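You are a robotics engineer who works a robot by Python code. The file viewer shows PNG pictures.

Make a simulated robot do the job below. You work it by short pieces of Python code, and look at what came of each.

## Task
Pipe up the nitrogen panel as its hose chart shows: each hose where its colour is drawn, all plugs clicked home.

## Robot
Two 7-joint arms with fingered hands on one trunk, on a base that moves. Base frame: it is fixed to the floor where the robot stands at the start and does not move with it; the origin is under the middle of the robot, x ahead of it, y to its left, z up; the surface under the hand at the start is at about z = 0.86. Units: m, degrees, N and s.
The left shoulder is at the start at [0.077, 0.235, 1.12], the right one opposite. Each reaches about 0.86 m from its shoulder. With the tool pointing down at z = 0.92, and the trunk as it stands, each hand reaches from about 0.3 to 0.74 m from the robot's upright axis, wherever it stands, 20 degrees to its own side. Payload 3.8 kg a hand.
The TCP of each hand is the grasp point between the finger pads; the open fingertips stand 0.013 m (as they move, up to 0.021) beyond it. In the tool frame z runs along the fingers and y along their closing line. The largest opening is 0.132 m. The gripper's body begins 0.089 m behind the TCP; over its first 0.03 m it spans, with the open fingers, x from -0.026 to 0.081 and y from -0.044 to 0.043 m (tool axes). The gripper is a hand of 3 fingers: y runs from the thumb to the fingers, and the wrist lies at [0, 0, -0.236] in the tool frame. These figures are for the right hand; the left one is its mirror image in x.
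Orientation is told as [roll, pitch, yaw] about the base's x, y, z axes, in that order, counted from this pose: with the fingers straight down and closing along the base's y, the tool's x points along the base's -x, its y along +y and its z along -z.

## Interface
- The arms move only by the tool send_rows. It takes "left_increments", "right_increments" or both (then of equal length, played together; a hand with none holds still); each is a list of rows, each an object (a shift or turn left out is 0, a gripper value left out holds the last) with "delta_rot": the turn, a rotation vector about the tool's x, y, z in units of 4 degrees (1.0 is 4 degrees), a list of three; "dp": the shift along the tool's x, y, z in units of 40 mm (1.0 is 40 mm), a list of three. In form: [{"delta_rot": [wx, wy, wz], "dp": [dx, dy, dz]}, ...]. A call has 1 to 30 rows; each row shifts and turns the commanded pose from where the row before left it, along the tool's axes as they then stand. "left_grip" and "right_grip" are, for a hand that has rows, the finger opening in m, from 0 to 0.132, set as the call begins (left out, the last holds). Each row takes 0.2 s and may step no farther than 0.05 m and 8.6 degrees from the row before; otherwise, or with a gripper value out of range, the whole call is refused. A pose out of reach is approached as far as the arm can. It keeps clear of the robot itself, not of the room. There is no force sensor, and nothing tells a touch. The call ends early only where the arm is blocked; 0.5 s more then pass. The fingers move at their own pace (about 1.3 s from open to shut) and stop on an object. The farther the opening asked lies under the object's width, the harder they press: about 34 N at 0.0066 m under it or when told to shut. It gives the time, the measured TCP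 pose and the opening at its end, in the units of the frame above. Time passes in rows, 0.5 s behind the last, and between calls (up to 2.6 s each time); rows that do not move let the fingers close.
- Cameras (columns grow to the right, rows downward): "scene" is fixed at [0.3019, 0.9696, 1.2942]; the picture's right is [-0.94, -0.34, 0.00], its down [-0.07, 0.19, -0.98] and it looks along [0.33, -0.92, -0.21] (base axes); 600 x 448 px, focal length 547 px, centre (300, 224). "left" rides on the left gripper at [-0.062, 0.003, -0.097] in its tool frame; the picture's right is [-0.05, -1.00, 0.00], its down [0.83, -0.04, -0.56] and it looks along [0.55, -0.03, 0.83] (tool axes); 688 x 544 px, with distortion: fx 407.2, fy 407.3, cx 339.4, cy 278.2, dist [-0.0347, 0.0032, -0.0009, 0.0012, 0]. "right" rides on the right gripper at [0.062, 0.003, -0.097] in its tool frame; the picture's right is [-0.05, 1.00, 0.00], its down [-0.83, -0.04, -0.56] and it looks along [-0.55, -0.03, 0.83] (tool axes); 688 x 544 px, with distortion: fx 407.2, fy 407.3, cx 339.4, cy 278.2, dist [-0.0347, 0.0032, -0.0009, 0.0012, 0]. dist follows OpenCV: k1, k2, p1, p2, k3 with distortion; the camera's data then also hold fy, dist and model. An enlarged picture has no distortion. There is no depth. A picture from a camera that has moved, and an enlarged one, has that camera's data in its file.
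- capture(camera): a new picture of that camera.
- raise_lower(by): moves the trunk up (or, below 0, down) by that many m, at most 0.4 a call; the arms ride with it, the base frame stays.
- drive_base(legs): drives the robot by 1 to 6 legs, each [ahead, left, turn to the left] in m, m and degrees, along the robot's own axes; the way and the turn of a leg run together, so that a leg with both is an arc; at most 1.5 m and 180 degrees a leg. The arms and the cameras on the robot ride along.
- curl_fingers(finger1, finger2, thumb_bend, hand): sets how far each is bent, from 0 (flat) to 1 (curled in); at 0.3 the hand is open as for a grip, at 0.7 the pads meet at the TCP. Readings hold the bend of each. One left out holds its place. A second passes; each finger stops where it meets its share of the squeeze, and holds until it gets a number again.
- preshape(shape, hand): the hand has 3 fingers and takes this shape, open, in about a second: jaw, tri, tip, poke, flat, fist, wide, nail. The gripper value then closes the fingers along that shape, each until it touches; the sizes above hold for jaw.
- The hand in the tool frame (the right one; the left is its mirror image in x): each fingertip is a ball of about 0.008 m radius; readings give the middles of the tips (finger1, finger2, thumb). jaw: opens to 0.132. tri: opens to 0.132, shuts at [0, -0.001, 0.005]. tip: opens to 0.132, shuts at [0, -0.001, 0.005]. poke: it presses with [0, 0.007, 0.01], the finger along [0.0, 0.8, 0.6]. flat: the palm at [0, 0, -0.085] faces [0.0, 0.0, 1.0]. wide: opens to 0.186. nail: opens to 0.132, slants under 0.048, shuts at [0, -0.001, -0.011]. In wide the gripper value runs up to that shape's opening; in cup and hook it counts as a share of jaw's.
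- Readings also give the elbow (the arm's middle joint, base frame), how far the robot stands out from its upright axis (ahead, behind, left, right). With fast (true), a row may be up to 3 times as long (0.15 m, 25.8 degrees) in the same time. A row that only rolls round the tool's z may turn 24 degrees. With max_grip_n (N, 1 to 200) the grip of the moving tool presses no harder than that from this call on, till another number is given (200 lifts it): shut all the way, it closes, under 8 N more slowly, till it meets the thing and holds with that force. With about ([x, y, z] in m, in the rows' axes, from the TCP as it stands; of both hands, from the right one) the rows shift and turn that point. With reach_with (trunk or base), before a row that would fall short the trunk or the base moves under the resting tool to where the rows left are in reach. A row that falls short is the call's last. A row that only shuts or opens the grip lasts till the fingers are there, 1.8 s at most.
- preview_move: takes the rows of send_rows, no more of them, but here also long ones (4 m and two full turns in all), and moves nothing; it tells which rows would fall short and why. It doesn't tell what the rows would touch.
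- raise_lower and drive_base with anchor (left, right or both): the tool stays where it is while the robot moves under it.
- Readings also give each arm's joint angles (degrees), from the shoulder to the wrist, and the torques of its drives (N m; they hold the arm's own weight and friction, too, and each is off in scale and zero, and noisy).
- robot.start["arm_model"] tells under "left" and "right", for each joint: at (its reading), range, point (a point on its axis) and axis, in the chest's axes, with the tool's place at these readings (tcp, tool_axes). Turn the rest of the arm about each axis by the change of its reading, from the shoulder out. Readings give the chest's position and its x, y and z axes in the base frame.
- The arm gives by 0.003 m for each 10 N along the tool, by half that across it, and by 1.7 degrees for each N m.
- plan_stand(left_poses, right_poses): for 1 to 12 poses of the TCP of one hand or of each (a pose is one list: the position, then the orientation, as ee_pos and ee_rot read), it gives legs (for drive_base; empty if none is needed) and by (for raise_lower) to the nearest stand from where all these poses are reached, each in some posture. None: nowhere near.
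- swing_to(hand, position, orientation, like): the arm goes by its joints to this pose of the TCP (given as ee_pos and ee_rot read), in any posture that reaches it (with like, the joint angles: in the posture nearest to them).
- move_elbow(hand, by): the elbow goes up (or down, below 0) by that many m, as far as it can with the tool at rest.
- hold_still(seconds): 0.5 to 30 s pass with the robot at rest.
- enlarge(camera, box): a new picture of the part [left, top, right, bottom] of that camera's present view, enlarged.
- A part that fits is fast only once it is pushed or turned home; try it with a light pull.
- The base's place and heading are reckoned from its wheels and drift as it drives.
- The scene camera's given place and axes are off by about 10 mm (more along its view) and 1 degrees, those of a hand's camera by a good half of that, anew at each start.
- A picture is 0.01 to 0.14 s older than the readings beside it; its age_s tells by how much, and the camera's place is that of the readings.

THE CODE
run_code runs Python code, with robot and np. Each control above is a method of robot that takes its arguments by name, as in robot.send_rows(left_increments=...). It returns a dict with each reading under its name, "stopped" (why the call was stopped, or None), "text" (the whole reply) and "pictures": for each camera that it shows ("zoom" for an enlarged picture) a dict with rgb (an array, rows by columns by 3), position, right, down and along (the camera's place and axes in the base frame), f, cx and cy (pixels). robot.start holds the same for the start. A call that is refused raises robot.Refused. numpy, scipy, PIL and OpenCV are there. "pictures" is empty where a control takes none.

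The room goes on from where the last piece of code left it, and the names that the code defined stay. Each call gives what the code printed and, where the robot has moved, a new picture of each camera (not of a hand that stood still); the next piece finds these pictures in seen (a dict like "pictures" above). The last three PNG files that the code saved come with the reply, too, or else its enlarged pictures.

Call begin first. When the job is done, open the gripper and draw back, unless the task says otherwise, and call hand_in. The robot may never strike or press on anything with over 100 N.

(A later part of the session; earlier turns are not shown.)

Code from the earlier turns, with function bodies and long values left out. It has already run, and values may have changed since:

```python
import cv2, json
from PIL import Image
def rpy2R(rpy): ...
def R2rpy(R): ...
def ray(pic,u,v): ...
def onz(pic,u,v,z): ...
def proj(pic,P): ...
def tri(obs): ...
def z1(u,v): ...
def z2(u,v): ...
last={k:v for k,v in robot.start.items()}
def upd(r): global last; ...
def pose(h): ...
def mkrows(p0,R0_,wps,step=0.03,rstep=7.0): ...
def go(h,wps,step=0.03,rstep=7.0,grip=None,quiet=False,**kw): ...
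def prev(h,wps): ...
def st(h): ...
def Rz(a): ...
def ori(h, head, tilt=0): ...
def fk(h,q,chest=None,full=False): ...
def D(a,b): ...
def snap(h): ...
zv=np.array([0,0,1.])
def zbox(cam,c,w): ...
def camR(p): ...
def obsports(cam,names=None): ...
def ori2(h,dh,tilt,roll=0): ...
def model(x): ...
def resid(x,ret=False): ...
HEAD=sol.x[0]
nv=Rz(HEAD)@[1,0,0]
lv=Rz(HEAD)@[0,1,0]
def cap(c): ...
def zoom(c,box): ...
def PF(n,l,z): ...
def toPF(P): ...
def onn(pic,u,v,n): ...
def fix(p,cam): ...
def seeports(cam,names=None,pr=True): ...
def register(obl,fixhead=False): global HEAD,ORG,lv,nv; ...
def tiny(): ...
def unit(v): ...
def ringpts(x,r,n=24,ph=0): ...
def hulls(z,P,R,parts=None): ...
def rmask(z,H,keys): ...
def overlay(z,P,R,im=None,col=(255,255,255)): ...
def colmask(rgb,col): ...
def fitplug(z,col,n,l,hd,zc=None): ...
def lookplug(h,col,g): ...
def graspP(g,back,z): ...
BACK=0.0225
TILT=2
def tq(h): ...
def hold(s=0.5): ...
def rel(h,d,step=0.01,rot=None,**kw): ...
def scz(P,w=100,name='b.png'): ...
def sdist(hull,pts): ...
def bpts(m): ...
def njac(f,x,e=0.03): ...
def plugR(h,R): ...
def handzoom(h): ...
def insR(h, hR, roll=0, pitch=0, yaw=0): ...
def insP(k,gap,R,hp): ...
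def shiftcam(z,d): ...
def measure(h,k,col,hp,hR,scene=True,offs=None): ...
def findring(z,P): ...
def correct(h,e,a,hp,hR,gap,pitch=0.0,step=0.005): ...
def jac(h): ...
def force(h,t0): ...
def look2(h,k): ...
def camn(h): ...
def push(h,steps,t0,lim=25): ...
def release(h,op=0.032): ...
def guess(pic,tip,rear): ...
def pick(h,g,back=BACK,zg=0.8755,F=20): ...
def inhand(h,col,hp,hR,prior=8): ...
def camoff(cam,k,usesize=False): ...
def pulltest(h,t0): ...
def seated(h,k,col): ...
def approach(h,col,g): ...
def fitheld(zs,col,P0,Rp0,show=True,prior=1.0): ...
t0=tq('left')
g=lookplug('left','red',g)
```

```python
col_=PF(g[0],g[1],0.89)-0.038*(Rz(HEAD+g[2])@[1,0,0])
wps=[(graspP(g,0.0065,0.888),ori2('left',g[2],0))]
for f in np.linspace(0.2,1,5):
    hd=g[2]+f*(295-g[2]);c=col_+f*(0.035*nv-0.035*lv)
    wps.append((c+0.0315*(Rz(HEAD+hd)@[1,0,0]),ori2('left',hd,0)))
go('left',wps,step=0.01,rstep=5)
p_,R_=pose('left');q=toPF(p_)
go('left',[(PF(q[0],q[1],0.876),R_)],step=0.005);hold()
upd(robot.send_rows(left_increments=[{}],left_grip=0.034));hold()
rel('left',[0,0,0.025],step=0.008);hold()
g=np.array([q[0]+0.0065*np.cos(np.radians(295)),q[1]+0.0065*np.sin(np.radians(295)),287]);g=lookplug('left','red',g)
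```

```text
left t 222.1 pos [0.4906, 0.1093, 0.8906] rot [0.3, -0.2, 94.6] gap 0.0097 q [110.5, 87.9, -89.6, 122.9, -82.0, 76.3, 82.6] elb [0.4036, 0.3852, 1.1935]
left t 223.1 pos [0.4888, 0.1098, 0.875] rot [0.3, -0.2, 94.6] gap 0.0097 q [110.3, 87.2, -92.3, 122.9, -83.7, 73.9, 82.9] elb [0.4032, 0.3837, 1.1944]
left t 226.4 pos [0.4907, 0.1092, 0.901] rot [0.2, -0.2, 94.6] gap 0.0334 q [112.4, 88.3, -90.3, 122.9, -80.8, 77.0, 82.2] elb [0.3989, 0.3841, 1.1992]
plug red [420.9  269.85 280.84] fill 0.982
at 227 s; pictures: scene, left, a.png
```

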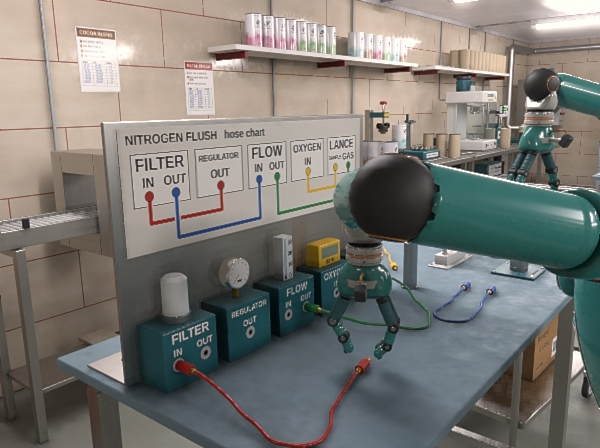

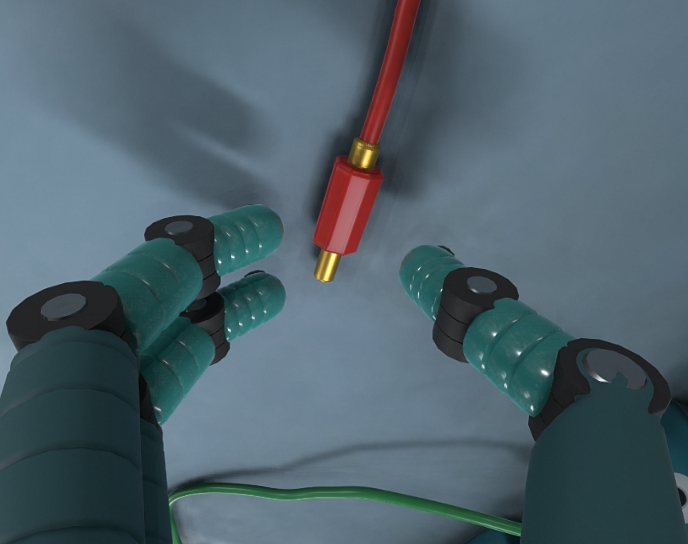

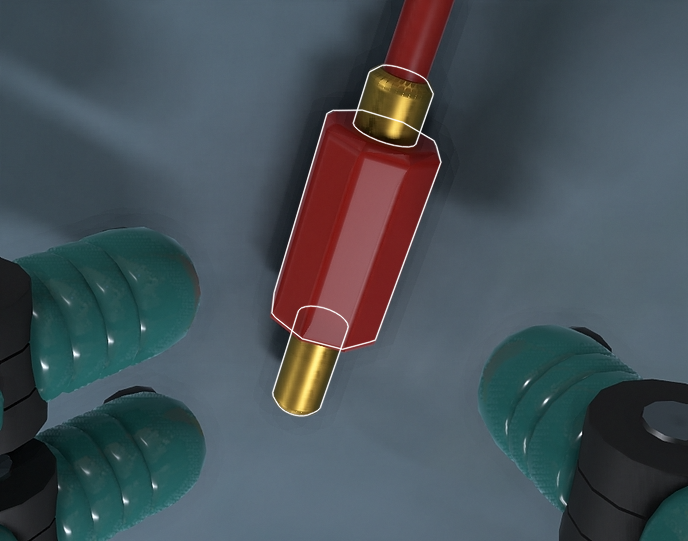

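```python
g=approach('left','red',g)
hp,hR=pick('left',g)
rel('left',[0,0,0.03],step=0.008);hold()
hp2,hR2=inhand('left','red',hp,hR,prior=4)
def nominal(h,hp2,hR2):
    s=1 if h=='left' else -1
    x=unit([s*1,hR2[1,0],0.035]);z=np.array([0,0,-1.]);y=unit(np.cross(z,x))
    return np.array([hp2[0],hp2[1],0.0083]),np.c_[x,y,np.cross(x,y)]
hp,hR=nominal('left',hp2,hR2)
Ri=insR('left',hR,pitch=0.5)
r=go('left',[(PF(0.47,0.30,0.925),ori2('left',320,0)),(insP('RO',0.05,Ri,hp)+0.01*zv,Ri),(insP('RO',0.018,Ri,hp),Ri)],step=0.012,rstep=4);hold()
e,a,hp2,hR2=measure('left','RO','red',hp,hR)
```

```text
plug red [422.48 268.05 280.9 ] fill 0.981
at [0.4202 0.2883 0.8755] want [0.4182 0.2901 0.8755]
gap 0.0098 [[-0.0116, 0.0124, 0.005], [0.0118, 0.015, 0.0049], [0.0003, -0.0119, 0.0043]]
left t 233.5 pos [0.4936, 0.1251, 0.9041] rot [-0.3, 2.1, 80.5] gap 0.0098 q [109.8, 92.7, -87.8, 123.3, -79.7, 75.8, 64.0] elb [0.3848, 0.407, 1.2004]
held fit [ 1.26  0.62 -0.28  3.63  1.4   4.71] inliers 278 / 564
in tool [0.0215 0.001  0.0092] [ 0.9948 -0.0836  0.0585]
left t 240.7 pos [0.6529, 0.1305, 0.9075] rot [0.0, 2.1, 154.7] gap 0.0098 q [110.4, 77.7, -91.5, 85.3, -77.3, 77.8, 114.8] elb [0.4334, 0.3433, 1.1877]
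left RO size-based err mm [-1.9 -0.5  0.8] on face [ 0.  -0.6 -0.8]
held fit [ 0.75  1.04  0.69  3.71  1.75 -0.04] inliers 305 / 751
tip-port mm (n,l,z) [-13.45   3.2    0.29] yaw -0.2 pitch -1.6 dh [ 2.  -0.2 -0.8]
in tool [ 0.0221 -0.0001  0.0076] [ 0.9944 -0.0835  0.0654]
at 241 s; pictures: scene, left, a.png
```

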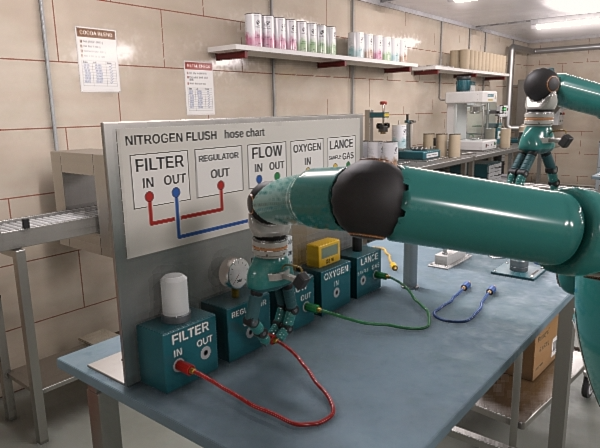

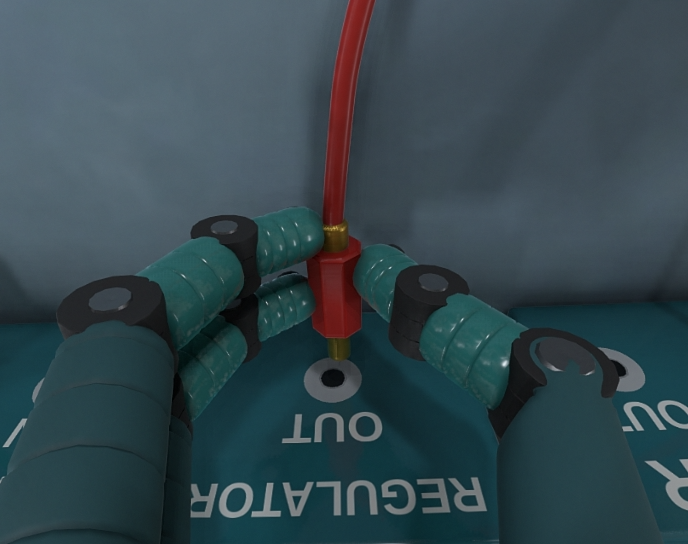

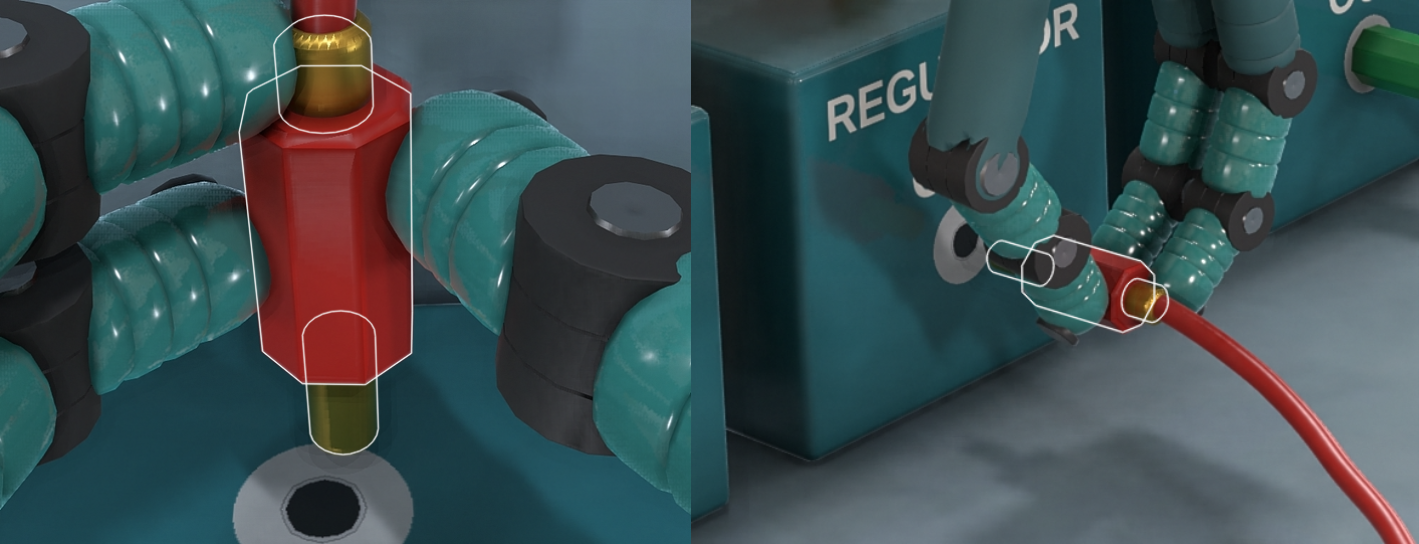

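```python
def align_enter(h,k,col,e,a,hp2,hR2,hp,hR,scene=True):
    global t0
    correct(h,e,a,hp2,hR2,0.007);hold()
    for i in range(3):
        e,a,hp2,hR2=measure(h,k,col,(hp+hp2)/2,hR,scene=scene)
        if np.hypot(e[1],e[2])<0.0015: break
        correct(h,e,unit(nv+0.5*(a-nv)),hp2,hR2,0.006);hold()
    else: return False
    correct(h,e,unit(nv+0.5*(a-nv)),hp2,hR2,0.003);hold();t0=tq(h)
    push(h,[0.002]*4,t0,6);look2(h,k);return True
align_enter('left','RO','red',e,a,hp2,hR2,hp,hR)
```

```text
left t 242.1 pos [0.6562, 0.1243, 0.9061] rot [-0.2, 4.0, 155.0] gap 0.0098 q [110.1, 77.6, -91.4, 86.0, -78.4, 76.0, 116.1] elb [0.4343, 0.3405, 1.1878]
left RO size-based err mm [-1.5  0.4 -0.2] on face [-0.   0.4 -1.4]
held fit [ 0.91  1.63 -0.33  3.7   0.66 -0.09] inliers 329 / 771
tip-port mm (n,l,z) [-7.58 -0.76  0.73] yaw 0.1 pitch 1.3 dh [ 1.3 -0.9  0.2]
in tool [ 0.0226 -0.0012  0.0083] [ 0.9956 -0.082   0.0463]
left t 243.0 pos [0.6601, 0.1242, 0.9053] rot [0.0, 3.2, 154.9] gap 0.0098 q [110.0, 76.4, -91.3, 83.7, -77.8, 76.8, 114.9] elb [0.437, 0.3355, 1.1866]
0.002 [0.5775 0.3462 0.9048] [0.5049 0.3493 0.9994] [ 0.2 -0.5 -1.2] 0.0098
0.002 [0.5783 0.3454 0.9042] [0.5056 0.3463 1.0001] [ 0.3 -0.3 -0.4] 0.0098
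0.002 [0.5811 0.3457 0.9052] [0.509  0.3475 1.0003] [ 1.8 -0.2 -1.4] 0.0098
0.002 [0.5833 0.346  0.9044] [0.511  0.3474 1.0001] [ 0.9 -0.9 -0.1] 0.0098
at 245 s; pictures: scene, left, a.png, b.png
```

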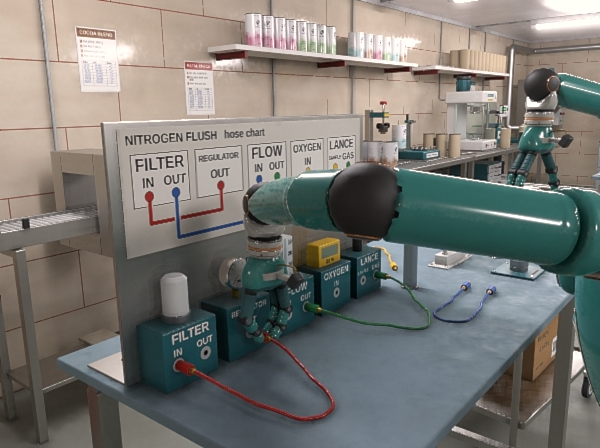

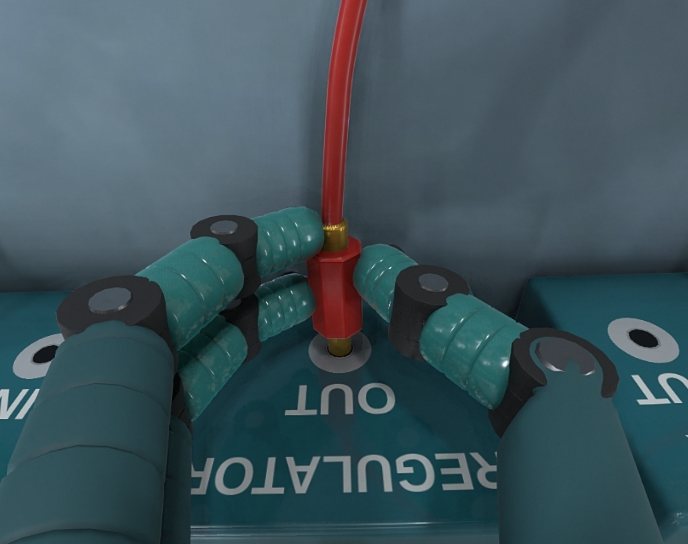

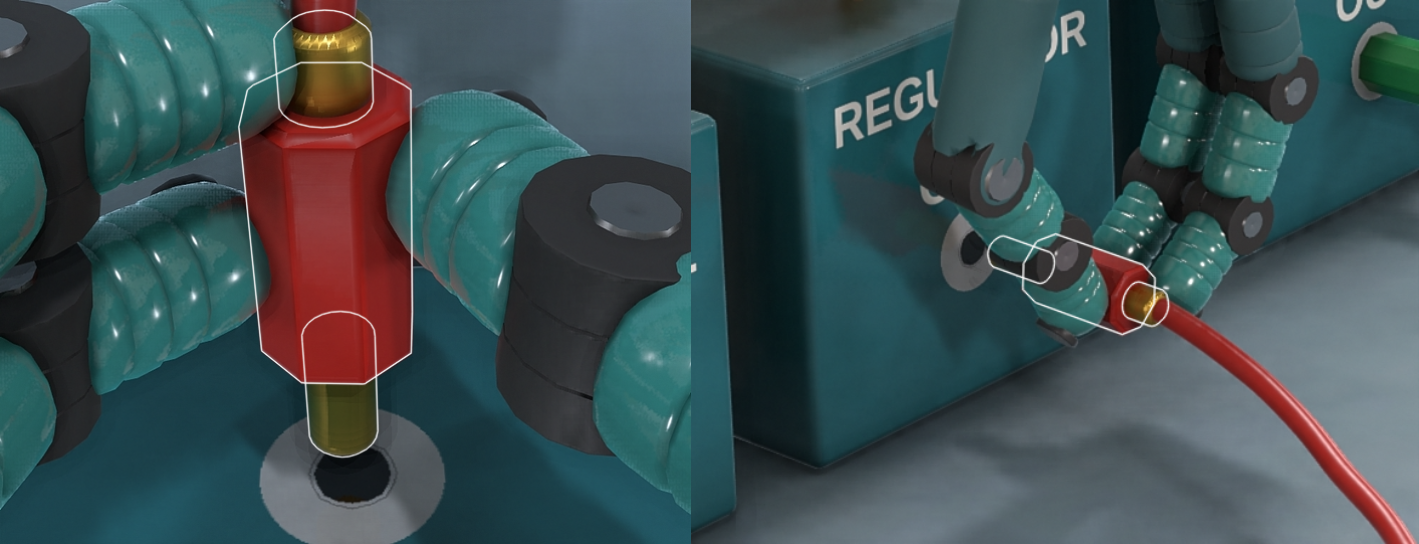

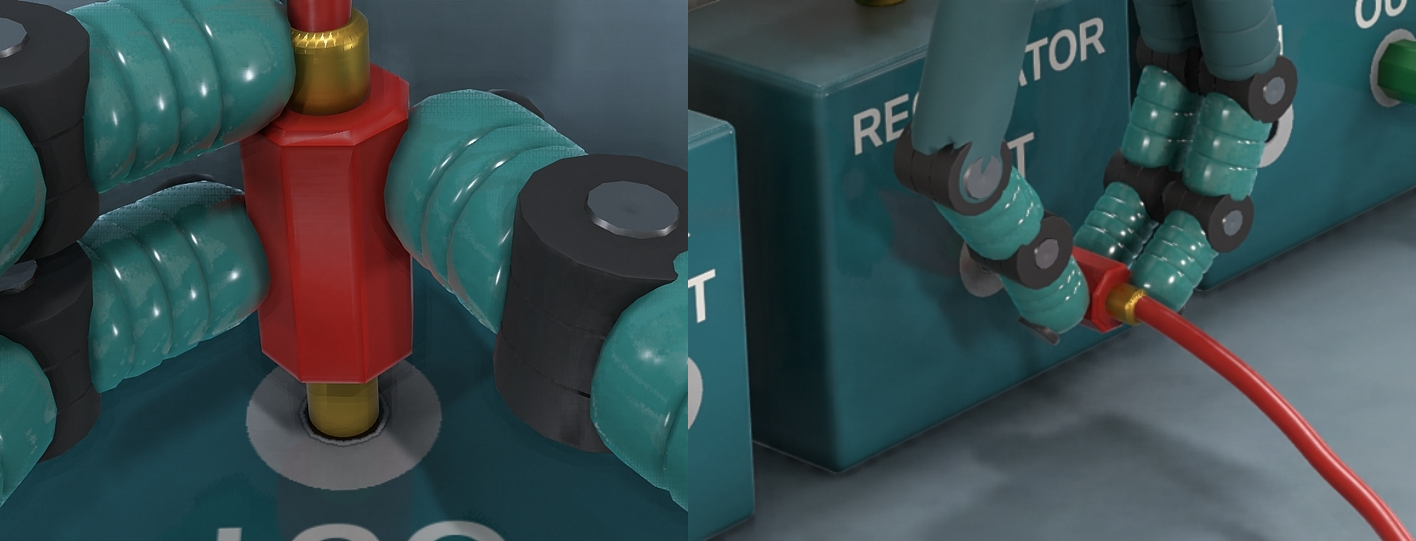

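```python
push('left',[0.002]*5+[0.0015]*10,t0,16.5)
look2('left','RO');tiny()
```

```text
0.002 [0.5838 0.3461 0.9047] [0.5117 0.3479 0.9999] [ 2.8 -1.  -1. ] 0.0098
0.002 [0.5849 0.3455 0.9053] [0.5134 0.3474 1.0002] [ 5.1 -0.6 -0.9] 0.0098
0.002 [0.5885 0.3463 0.9063] [0.5162 0.3488 1.0004] [ 3.5 -0.5 -0.8] 0.0098
0.002 [0.5889 0.3453 0.9066] [0.5188 0.3477 1.0007] [ 4.7 -0.4 -1. ] 0.0098
0.002 [0.5899 0.3466 0.905 ] [0.518  0.3479 1.0013] [ 6.7  0.1 -1. ] 0.0098
0.0015 [0.5903 0.3466 0.9057] [0.5195 0.3482 1.0023] [ 9.7  0.5 -1.4] 0.0098
0.0015 [0.5909 0.3458 0.906 ] [0.521  0.3484 1.001 ] [11.6  0.8 -1.5] 0.0098
0.0015 [0.5922 0.3464 0.907 ] [0.5218 0.3493 1.0022] [13.5  0.8 -1.9] 0.0099
0.0015 [0.5939 0.3461 0.9049] [0.5247 0.3476 1.0029] [10.8 -0.3 -1.2] 0.0099
0.0015 [0.5961 0.3461 0.9058] [0.5262 0.3482 1.0022] [12.7  0.1 -1.3] 0.0099
0.0015 [0.5964 0.346  0.906 ] [0.5253 0.3479 1.0022] [15.9 -0.  -1.8] 0.0099
0.0015 [0.5965 0.3461 0.906 ] [0.5255 0.3476 1.0024] [18.6  0.6 -2.2] 0.0101
at 251 s; pictures: scene, left, b.png, a.png
```

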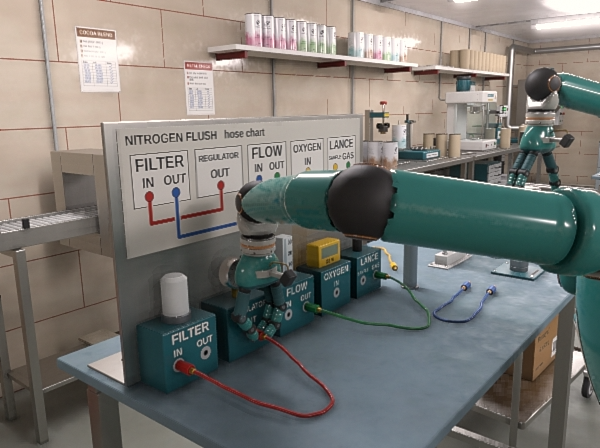

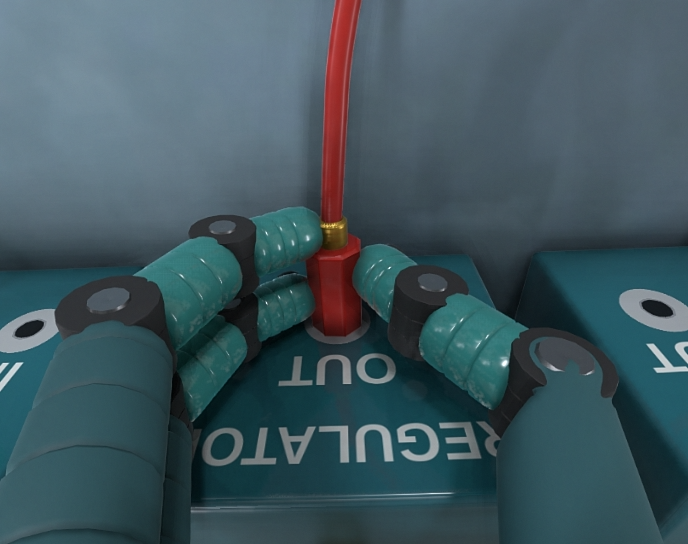

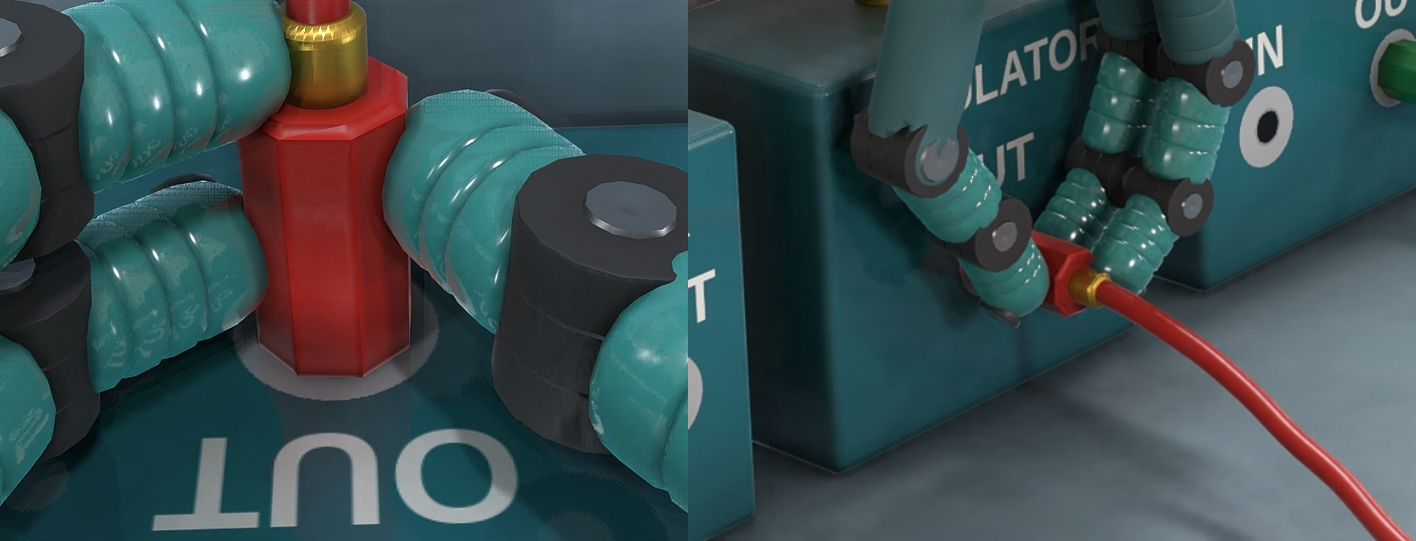

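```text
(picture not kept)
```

```python
pulltest('left',t0)
release('left',0.032)
rel('left',[-0.02,0,0.02],step=0.015);hold()
seated('left','RO','red')
r=go('left',[(PF(0.45,0.42,1.03),ori2('left',-20,0))],grip=0.05)
r=go('right',[(PF(0.40,-0.16,1.04),ori2('right',-90,0))]);hold()
```

```text
pull [-6.7 -0.5  1.2] moved mm -1.6
neutral [-0.9 -0.4 -0.6]
left t 257.3 pos [0.6599, 0.1253, 0.9516] rot [-0.1, 3.2, 154.9] gap 0.0314 q [113.5, 77.6, -88.8, 83.1, -76.6, 82.8, 114.4] elb [0.4343, 0.3367, 1.2034]
left t 258.5 pos [0.6397, 0.1317, 0.9718] rot [-0.2, 3.2, 154.9] gap 0.0314 q [115.4, 81.1, -87.9, 88.4, -76.1, 85.0, 116.7] elb [0.4181, 0.3508, 1.2124]
left RO size-based err mm [-0.3 -0.1 -1.3] on face [ 0.  -0.1 -1.6]
held fit [-0.08  0.09  0.7   5.23 -2.65  0.51] inliers 331 / 487
seat offset mm [-0.1  0.1  0.7]
left t 260.5 pos [0.5678, 0.2379, 1.0309] rot [-0.2, 0.2, 139.7] gap 0.0492 q [117.9, 100.9, -82.9, 101.0, -72.0, 96.4, 96.7] elb [0.3449, 0.435, 1.225]
right t 263.0 pos [0.3214, -0.2887, 1.0381] rot [0.1, 0.0, -110.6] gap 0.1318 q [144.9, 74.0, -99.5, 119.1, 120.5, -82.5, 69.2] elb [0.1037, -0.495, 1.2997]
at 264 s; pictures: scene, right, left, a.png
```

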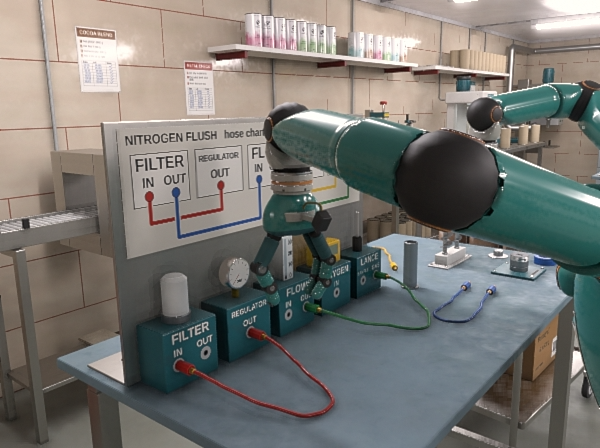

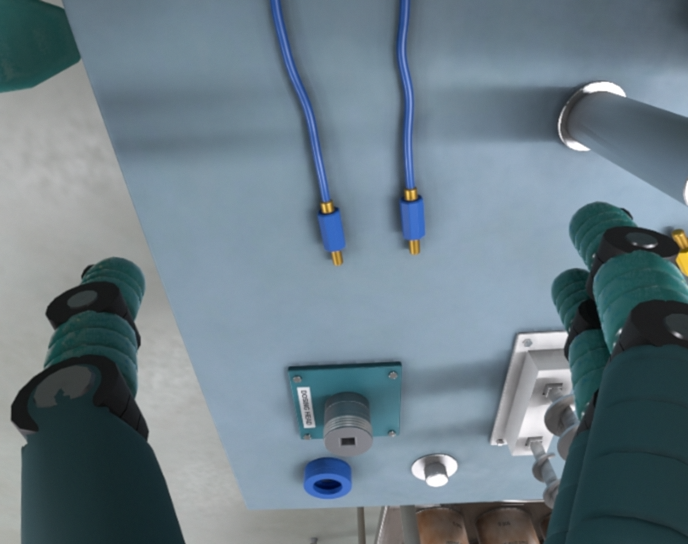

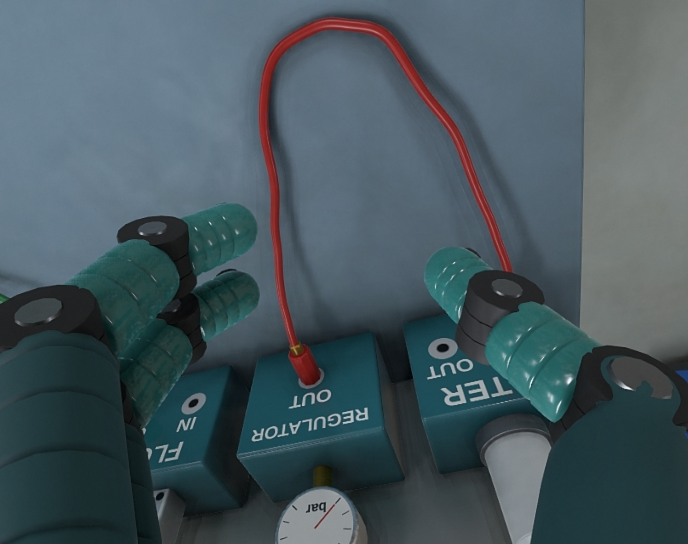

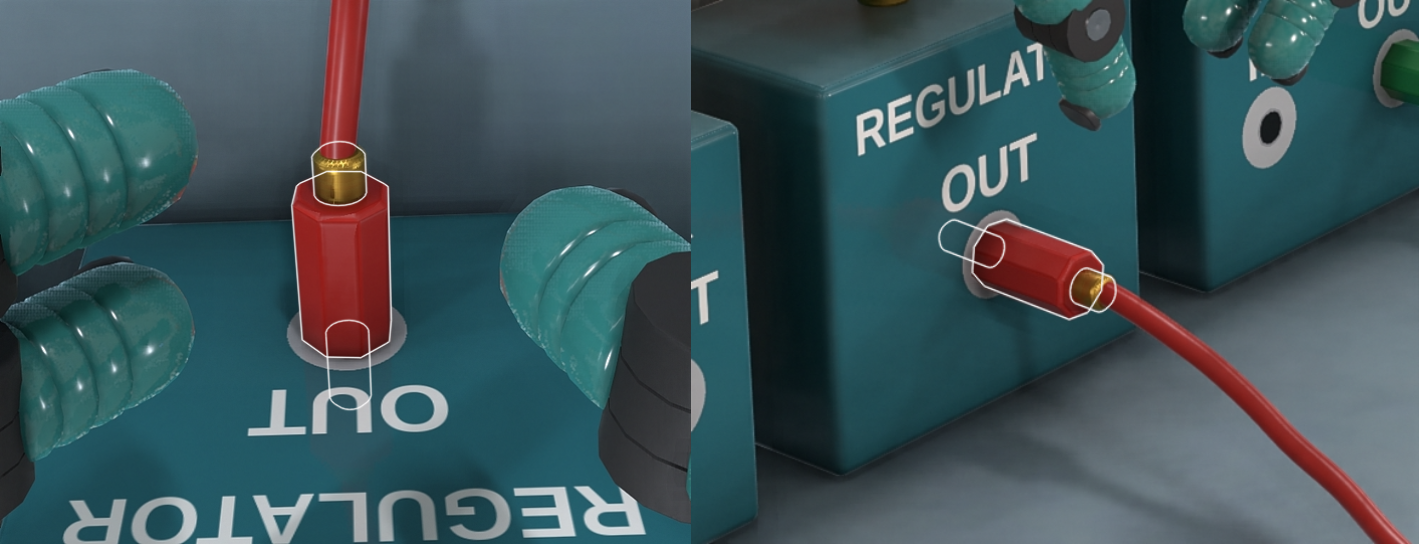

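```python
pb=cap('right')
gb2=guess(pb,(415,254),(410,189));gb1=guess(pb,(338,264),(326,202));print(gb2,gb1)
r=go('right',[(PF(0.36,-0.30,1.10),ori2('right',-40,0)),(PF(0.33,-0.48,1.10),ori2('right',-10,0))],grip=0.04)
g=gb2
wp=[(PF(0.42,0.10,1.02),ori2('left',-60,0)),(graspP(g,BACK,0.99),ori2('left',g[2],TILT)),(graspP(g,BACK,0.925),ori2('left',g[2],TILT))]
prev('left',wp+[(graspP(g,BACK,0.875),ori2('left',g[2],TILT))])
```

```text
[  0.4487  -0.2359 -83.8018] [  0.3887  -0.2414 -84.1568]
right t 267.0 pos [0.1443, -0.5645, 1.0997] rot [0.2, 0.0, -29.9] gap 0.0394 q [143.3, 119.9, -91.2, 108.3, 110.4, -115.5, -59.2] elb [-0.1222, -0.54, 1.198]
every row is in reach
left fingertips at the last pose, as now bent (base frame): [[0.314, -0.336, 0.868], [0.308, -0.359, 0.868], [0.376, -0.364, 0.869]]
at 267 s; pictures: scene, right
```

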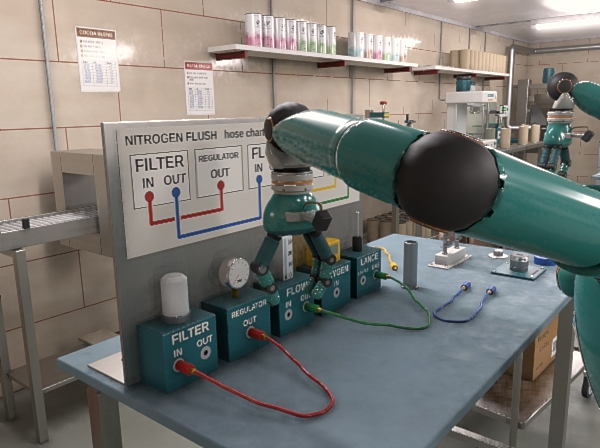

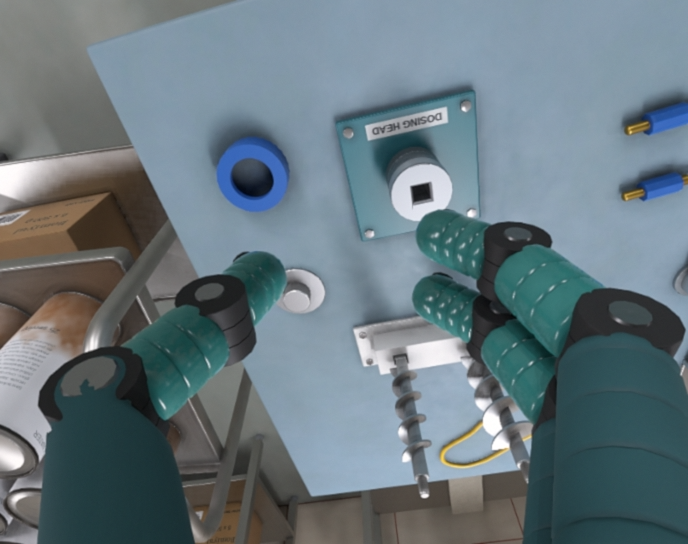

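```python
r=go('left',wp,grip=0.036,step=0.02);hold()
g=lookplug('left','blue',g)
```

```text
left t 275.3 pos [0.3451, -0.3543, 0.9239] rot [0.4, 1.7, 75.6] gap 0.037 q [128.6, 4.3, -84.2, 56.2, -73.3, 83.3, 83.7] elb [0.3603, -0.0474, 1.177]
plug blue [ 449.81 -234.49  -84.1 ] fill 0.971
at 276 s; pictures: scene, left, a.png
```

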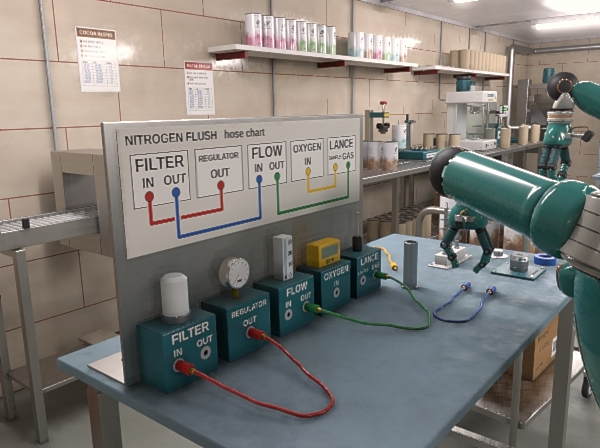

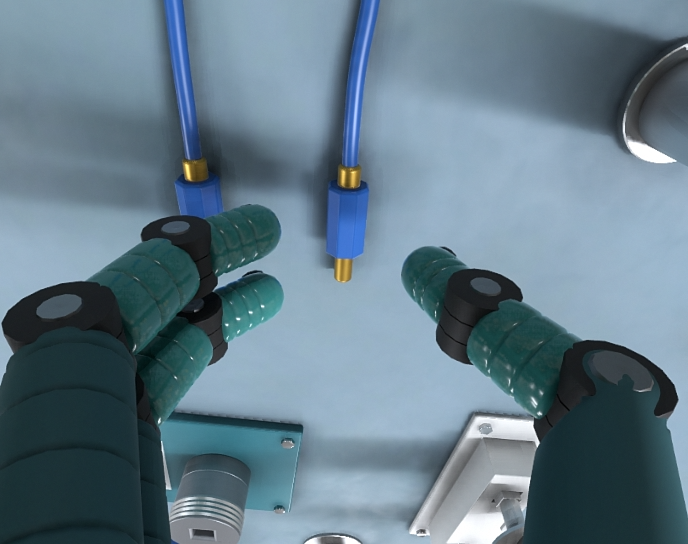

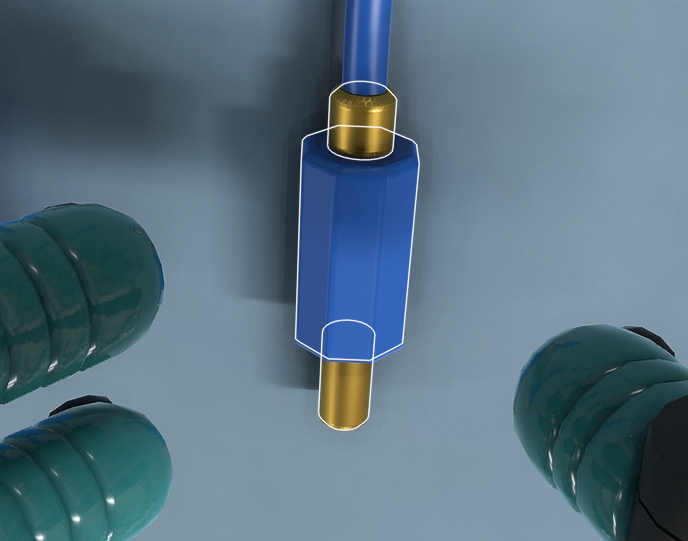

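```python
g=approach('left','blue',g)
hp,hR=pick('left',g)
rel('left',[0,0,0.03],step=0.008);hold()
hp2,hR2=inhand('left','blue',hp,hR,prior=4)
hp,hR=nominal('left',hp2,hR2)
r=go('left',[(PF(0.445,-0.19,0.96),ori2('left',-70,0)),(PF(0.43,-0.08,0.99),ori2('left',-25,0)),(PF(0.40,0.10,0.99),ori2('left',-15,0))],step=0.012,rstep=4)
```

```text
plug blue [ 450.08 -236.44  -83.98] fill 0.974
at [ 0.4474 -0.2143  0.8748] want [ 0.4477 -0.2141  0.8755]
gap 0.0096 [[-0.0123, 0.0121, 0.0048], [0.0116, 0.014, 0.0047], [-0.0004, -0.012, 0.0035]]
left t 282.6 pos [0.3442, -0.3578, 0.9061] rot [-0.3, 2.0, 76.1] gap 0.0096 q [127.1, 3.3, -85.4, 55.9, -74.7, 81.4, 84.3] elb [0.3586, -0.0511, 1.17]
held fit [ 0.56  1.8  -3.24  4.38  0.22  4.64] inliers 250 / 557
in tool [ 0.0224 -0.0021  0.0118] [ 0.9967 -0.0732  0.036 ]
left t 290.6 pos [0.4125, -0.0462, 0.9902] rot [0.1, 0.0, 144.3] gap 0.0096 q [132.9, 63.5, -90.4, 118.9, -66.9, 80.2, 154.6] elb [0.44, 0.249, 1.2655]
at 291 s; pictures: scene, left, a.png
```

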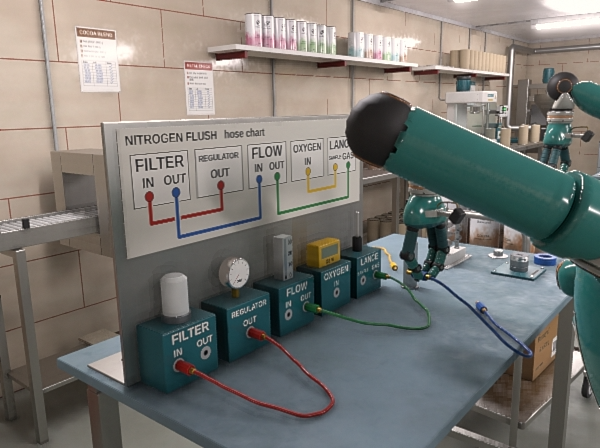

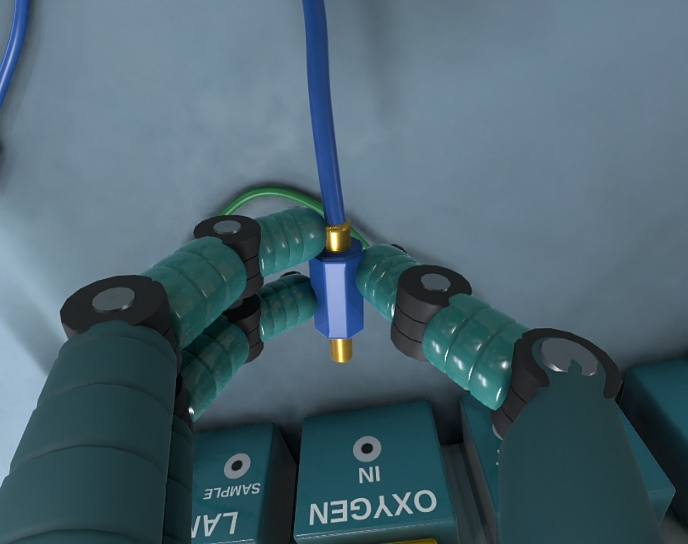

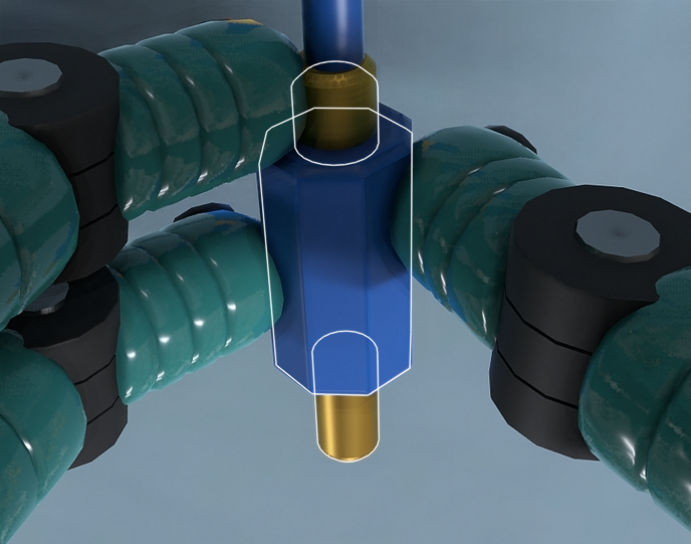

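```python
r=go('left',[(PF(0.46,0.20,0.98),ori2('left',-5,0)),(PF(0.46,0.33,0.97),ori2('left',5,0))],step=0.012,rstep=4)
```

```text
left t 295.3 pos [0.5462, 0.1501, 0.9696] rot [0.1, -0.3, 164.8] gap 0.0096 q [123.9, 92.3, -95.1, 109.7, -72.5, 85.0, 136.3] elb [0.3815, 0.3992, 1.225]
at 295 s; pictures: scene, left
```

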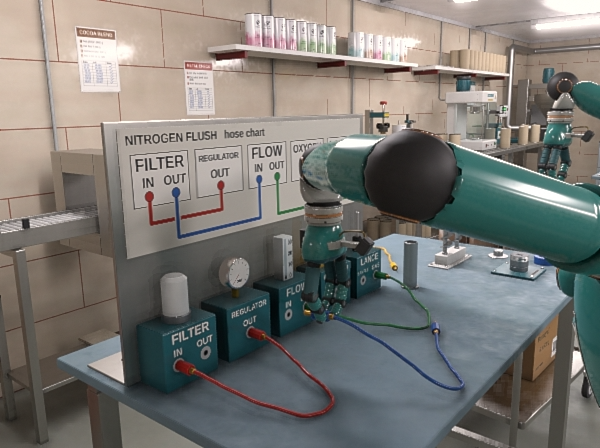

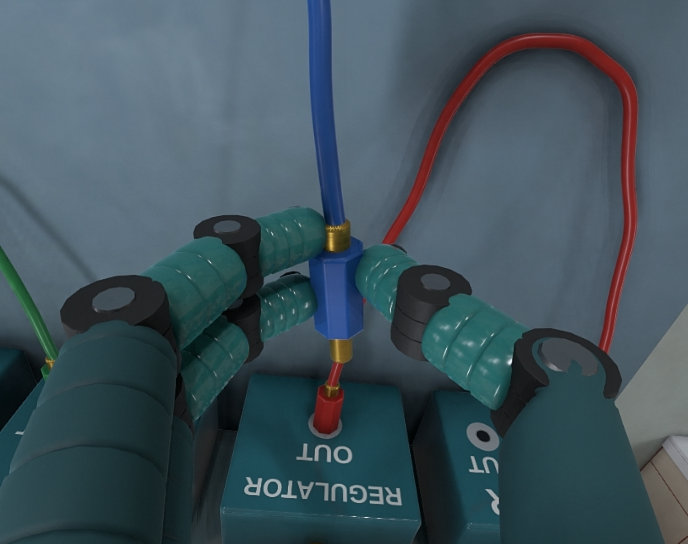

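```python
r=go('left',[(PF(0.44,0.45,0.96),ori2('left',10,0)),(PF(0.44,0.53,0.96),ori2('left',15,0))],step=0.012,rstep=4)
Image.fromarray(cap('scene')['rgb']).save('b.png')
```

```text
left t 299.4 pos [0.5973, 0.3442, 0.9597] rot [0.1, 0.1, 174.5] gap 0.0096 q [117.1, 107.2, -97.4, 91.4, -74.2, 85.9, 112.0] elb [0.3235, 0.4545, 1.2086]
at 299 s; pictures: scene, left, b.png
```

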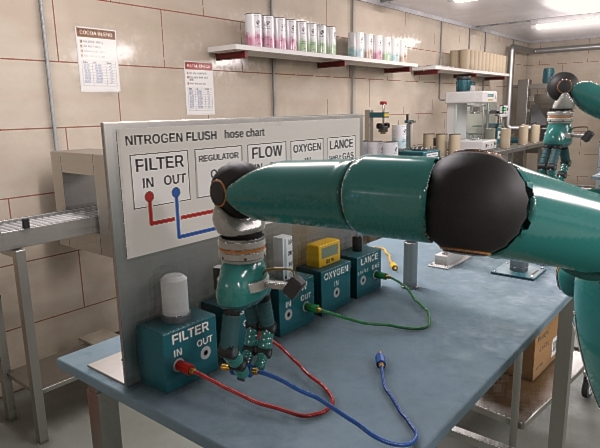

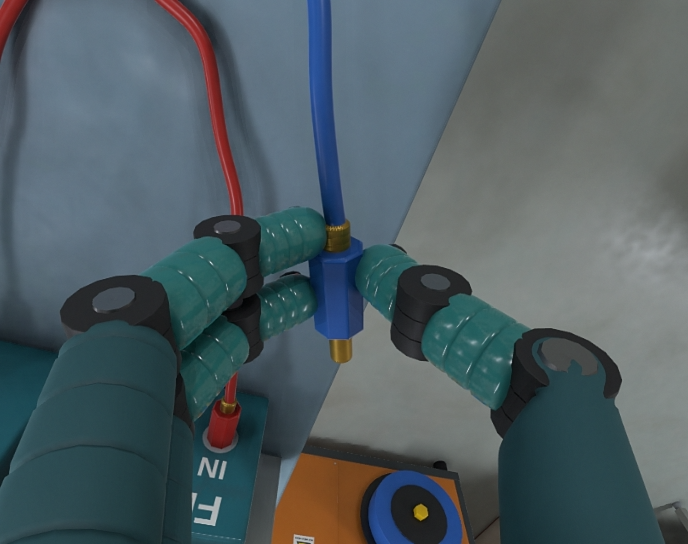

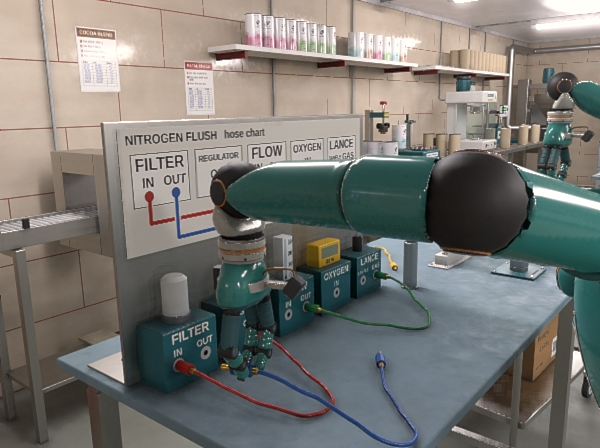

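```python
hp=np.array([0.0235,-0.0005,0.0085])
Ri=insR('left',hR,pitch=0.5)
r=go('left',[(PF(0.51,0.46,0.95),Ri),(insP('FO',0.035,Ri,hp)+0.015*zv,Ri),(insP('FO',0.02,Ri,hp),Ri)],step=0.012,rstep=4);hold()
e,a,hp2,hR2=measure('left','FO','blue',hp,hR)
```

```text
left t 302.8 pos [0.6841, 0.231, 0.9061] rot [-0.4, 2.4, 155.6] gap 0.0096 q [113.9, 84.4, -100.7, 76.5, -72.2, 75.8, 99.0] elb [0.4139, 0.3718, 1.1937]
left FO size-based err mm [-0.8 -0.5  0.4] on face [-0.  -0.5 -0.3]
held fit [1.59 1.11 0.11 3.56 1.65 0.51] inliers 236 / 800
tip-port mm (n,l,z) [-17.3    2.86  -1.08] yaw 0.8 pitch -1.2 dh [ 0.9  0.2 -0.4]
in tool [ 0.025  -0.0017  0.0084] [ 0.9946 -0.0827  0.0634]
at 303 s; pictures: scene, left, a.png
```

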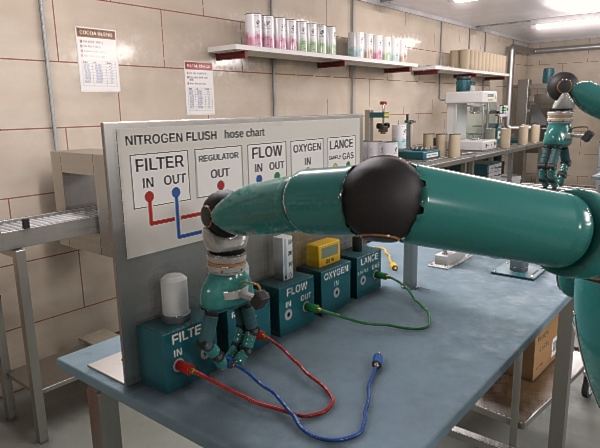

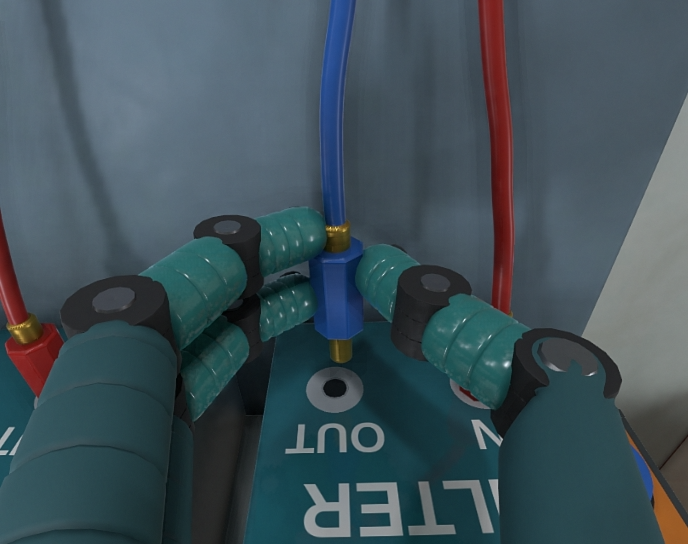

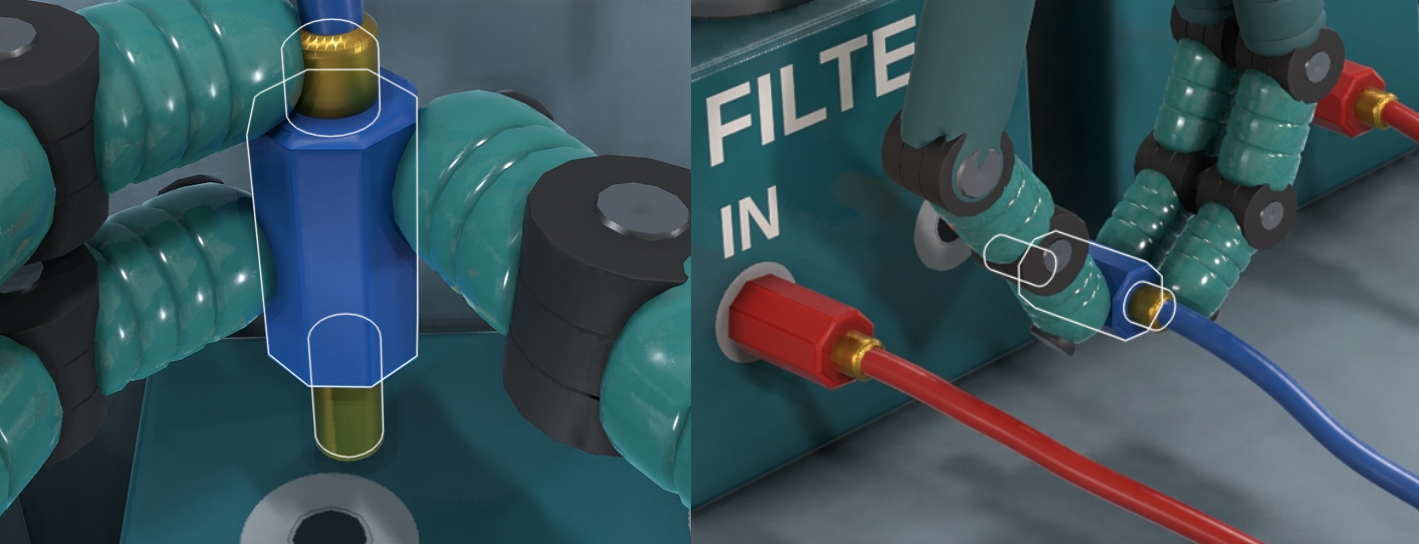

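```python
def colmask(rgb,col):
    hsv=cv2.cvtColor(cv2.GaussianBlur(rgb,(0,0),1),cv2.COLOR_RGB2HSV).astype(int);h,s,v=hsv[...,0],hsv[...,1],hsv[...,2]
    br=(h>=12)&(h<=(40 if col=='green' else 48))&(s>70)
    c={'green':(h>=50)&(h<=80)&(s>60),'red':((h<10)|(h>165))&(s>70),'blue':(h>=106)&(h<=125)&(s>115),'yellow':br,'brass':br}[col]
    return c,br
e,a,hp2,hR2=measure('left','FO','blue',hp,hR)
align_enter('left','FO','blue',e,a,hp2,hR2,hp,hR)
```

```text
left FO size-based err mm [-0.9 -0.5  0.4] on face [ 0.  -0.5 -0.3]
held fit [1.07 1.15 0.91 3.66 0.17 0.62] inliers 339 / 779
tip-port mm (n,l,z) [-17.8    2.91   0.1 ] yaw 0.9 pitch 0.3 dh [ 1.   0.1 -0.4]
in tool [ 0.0245 -0.0017  0.0076] [ 0.9958 -0.0838  0.0375]
left t 304.3 pos [0.6937, 0.2249, 0.9062] rot [-0.4, 2.2, 154.7] gap 0.0096 q [113.6, 82.2, -100.2, 73.4, -71.8, 76.3, 97.2] elb [0.4211, 0.3573, 1.1931]
left FO size-based err mm [-3.   0.2 -0.5] on face [ 0.   0.2 -3.1]
held fit [-2.    0.39  0.06  2.93 -0.66  0.48] inliers 332 / 744
tip-port mm (n,l,z) [-6.65 -0.83  1.06] yaw -0.3 pitch 1.1 dh [ 2.7 -1.3  0.5]
in tool [ 0.022  -0.0014  0.0079] [ 0.9964 -0.081   0.0231]
left t 305.3 pos [0.6975, 0.2252, 0.9066] rot [-0.3, 1.7, 154.9] gap 0.0096 q [113.4, 81.1, -100.1, 71.4, -71.3, 77.2, 96.3] elb [0.4243, 0.3546, 1.1908]
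0.002 [0.576  0.4533 0.9075] [0.507  0.4549 1.003 ] [ 0.2  0.  -0.8] 0.0096
0.002 [0.5791 0.4519 0.9065] [0.5099 0.4528 1.0037] [ 0.3  0.1 -0.7] 0.0096
0.002 [0.5799 0.4517 0.9071] [0.5113 0.4534 1.0032] [-0.   0.  -0.4] 0.0096
0.002 [0.5819 0.452  0.9069] [0.5129 0.4549 1.0045] [ 0.9  0.5 -0.3] 0.0096
at 308 s; pictures: scene, left, a.png, b.png
```

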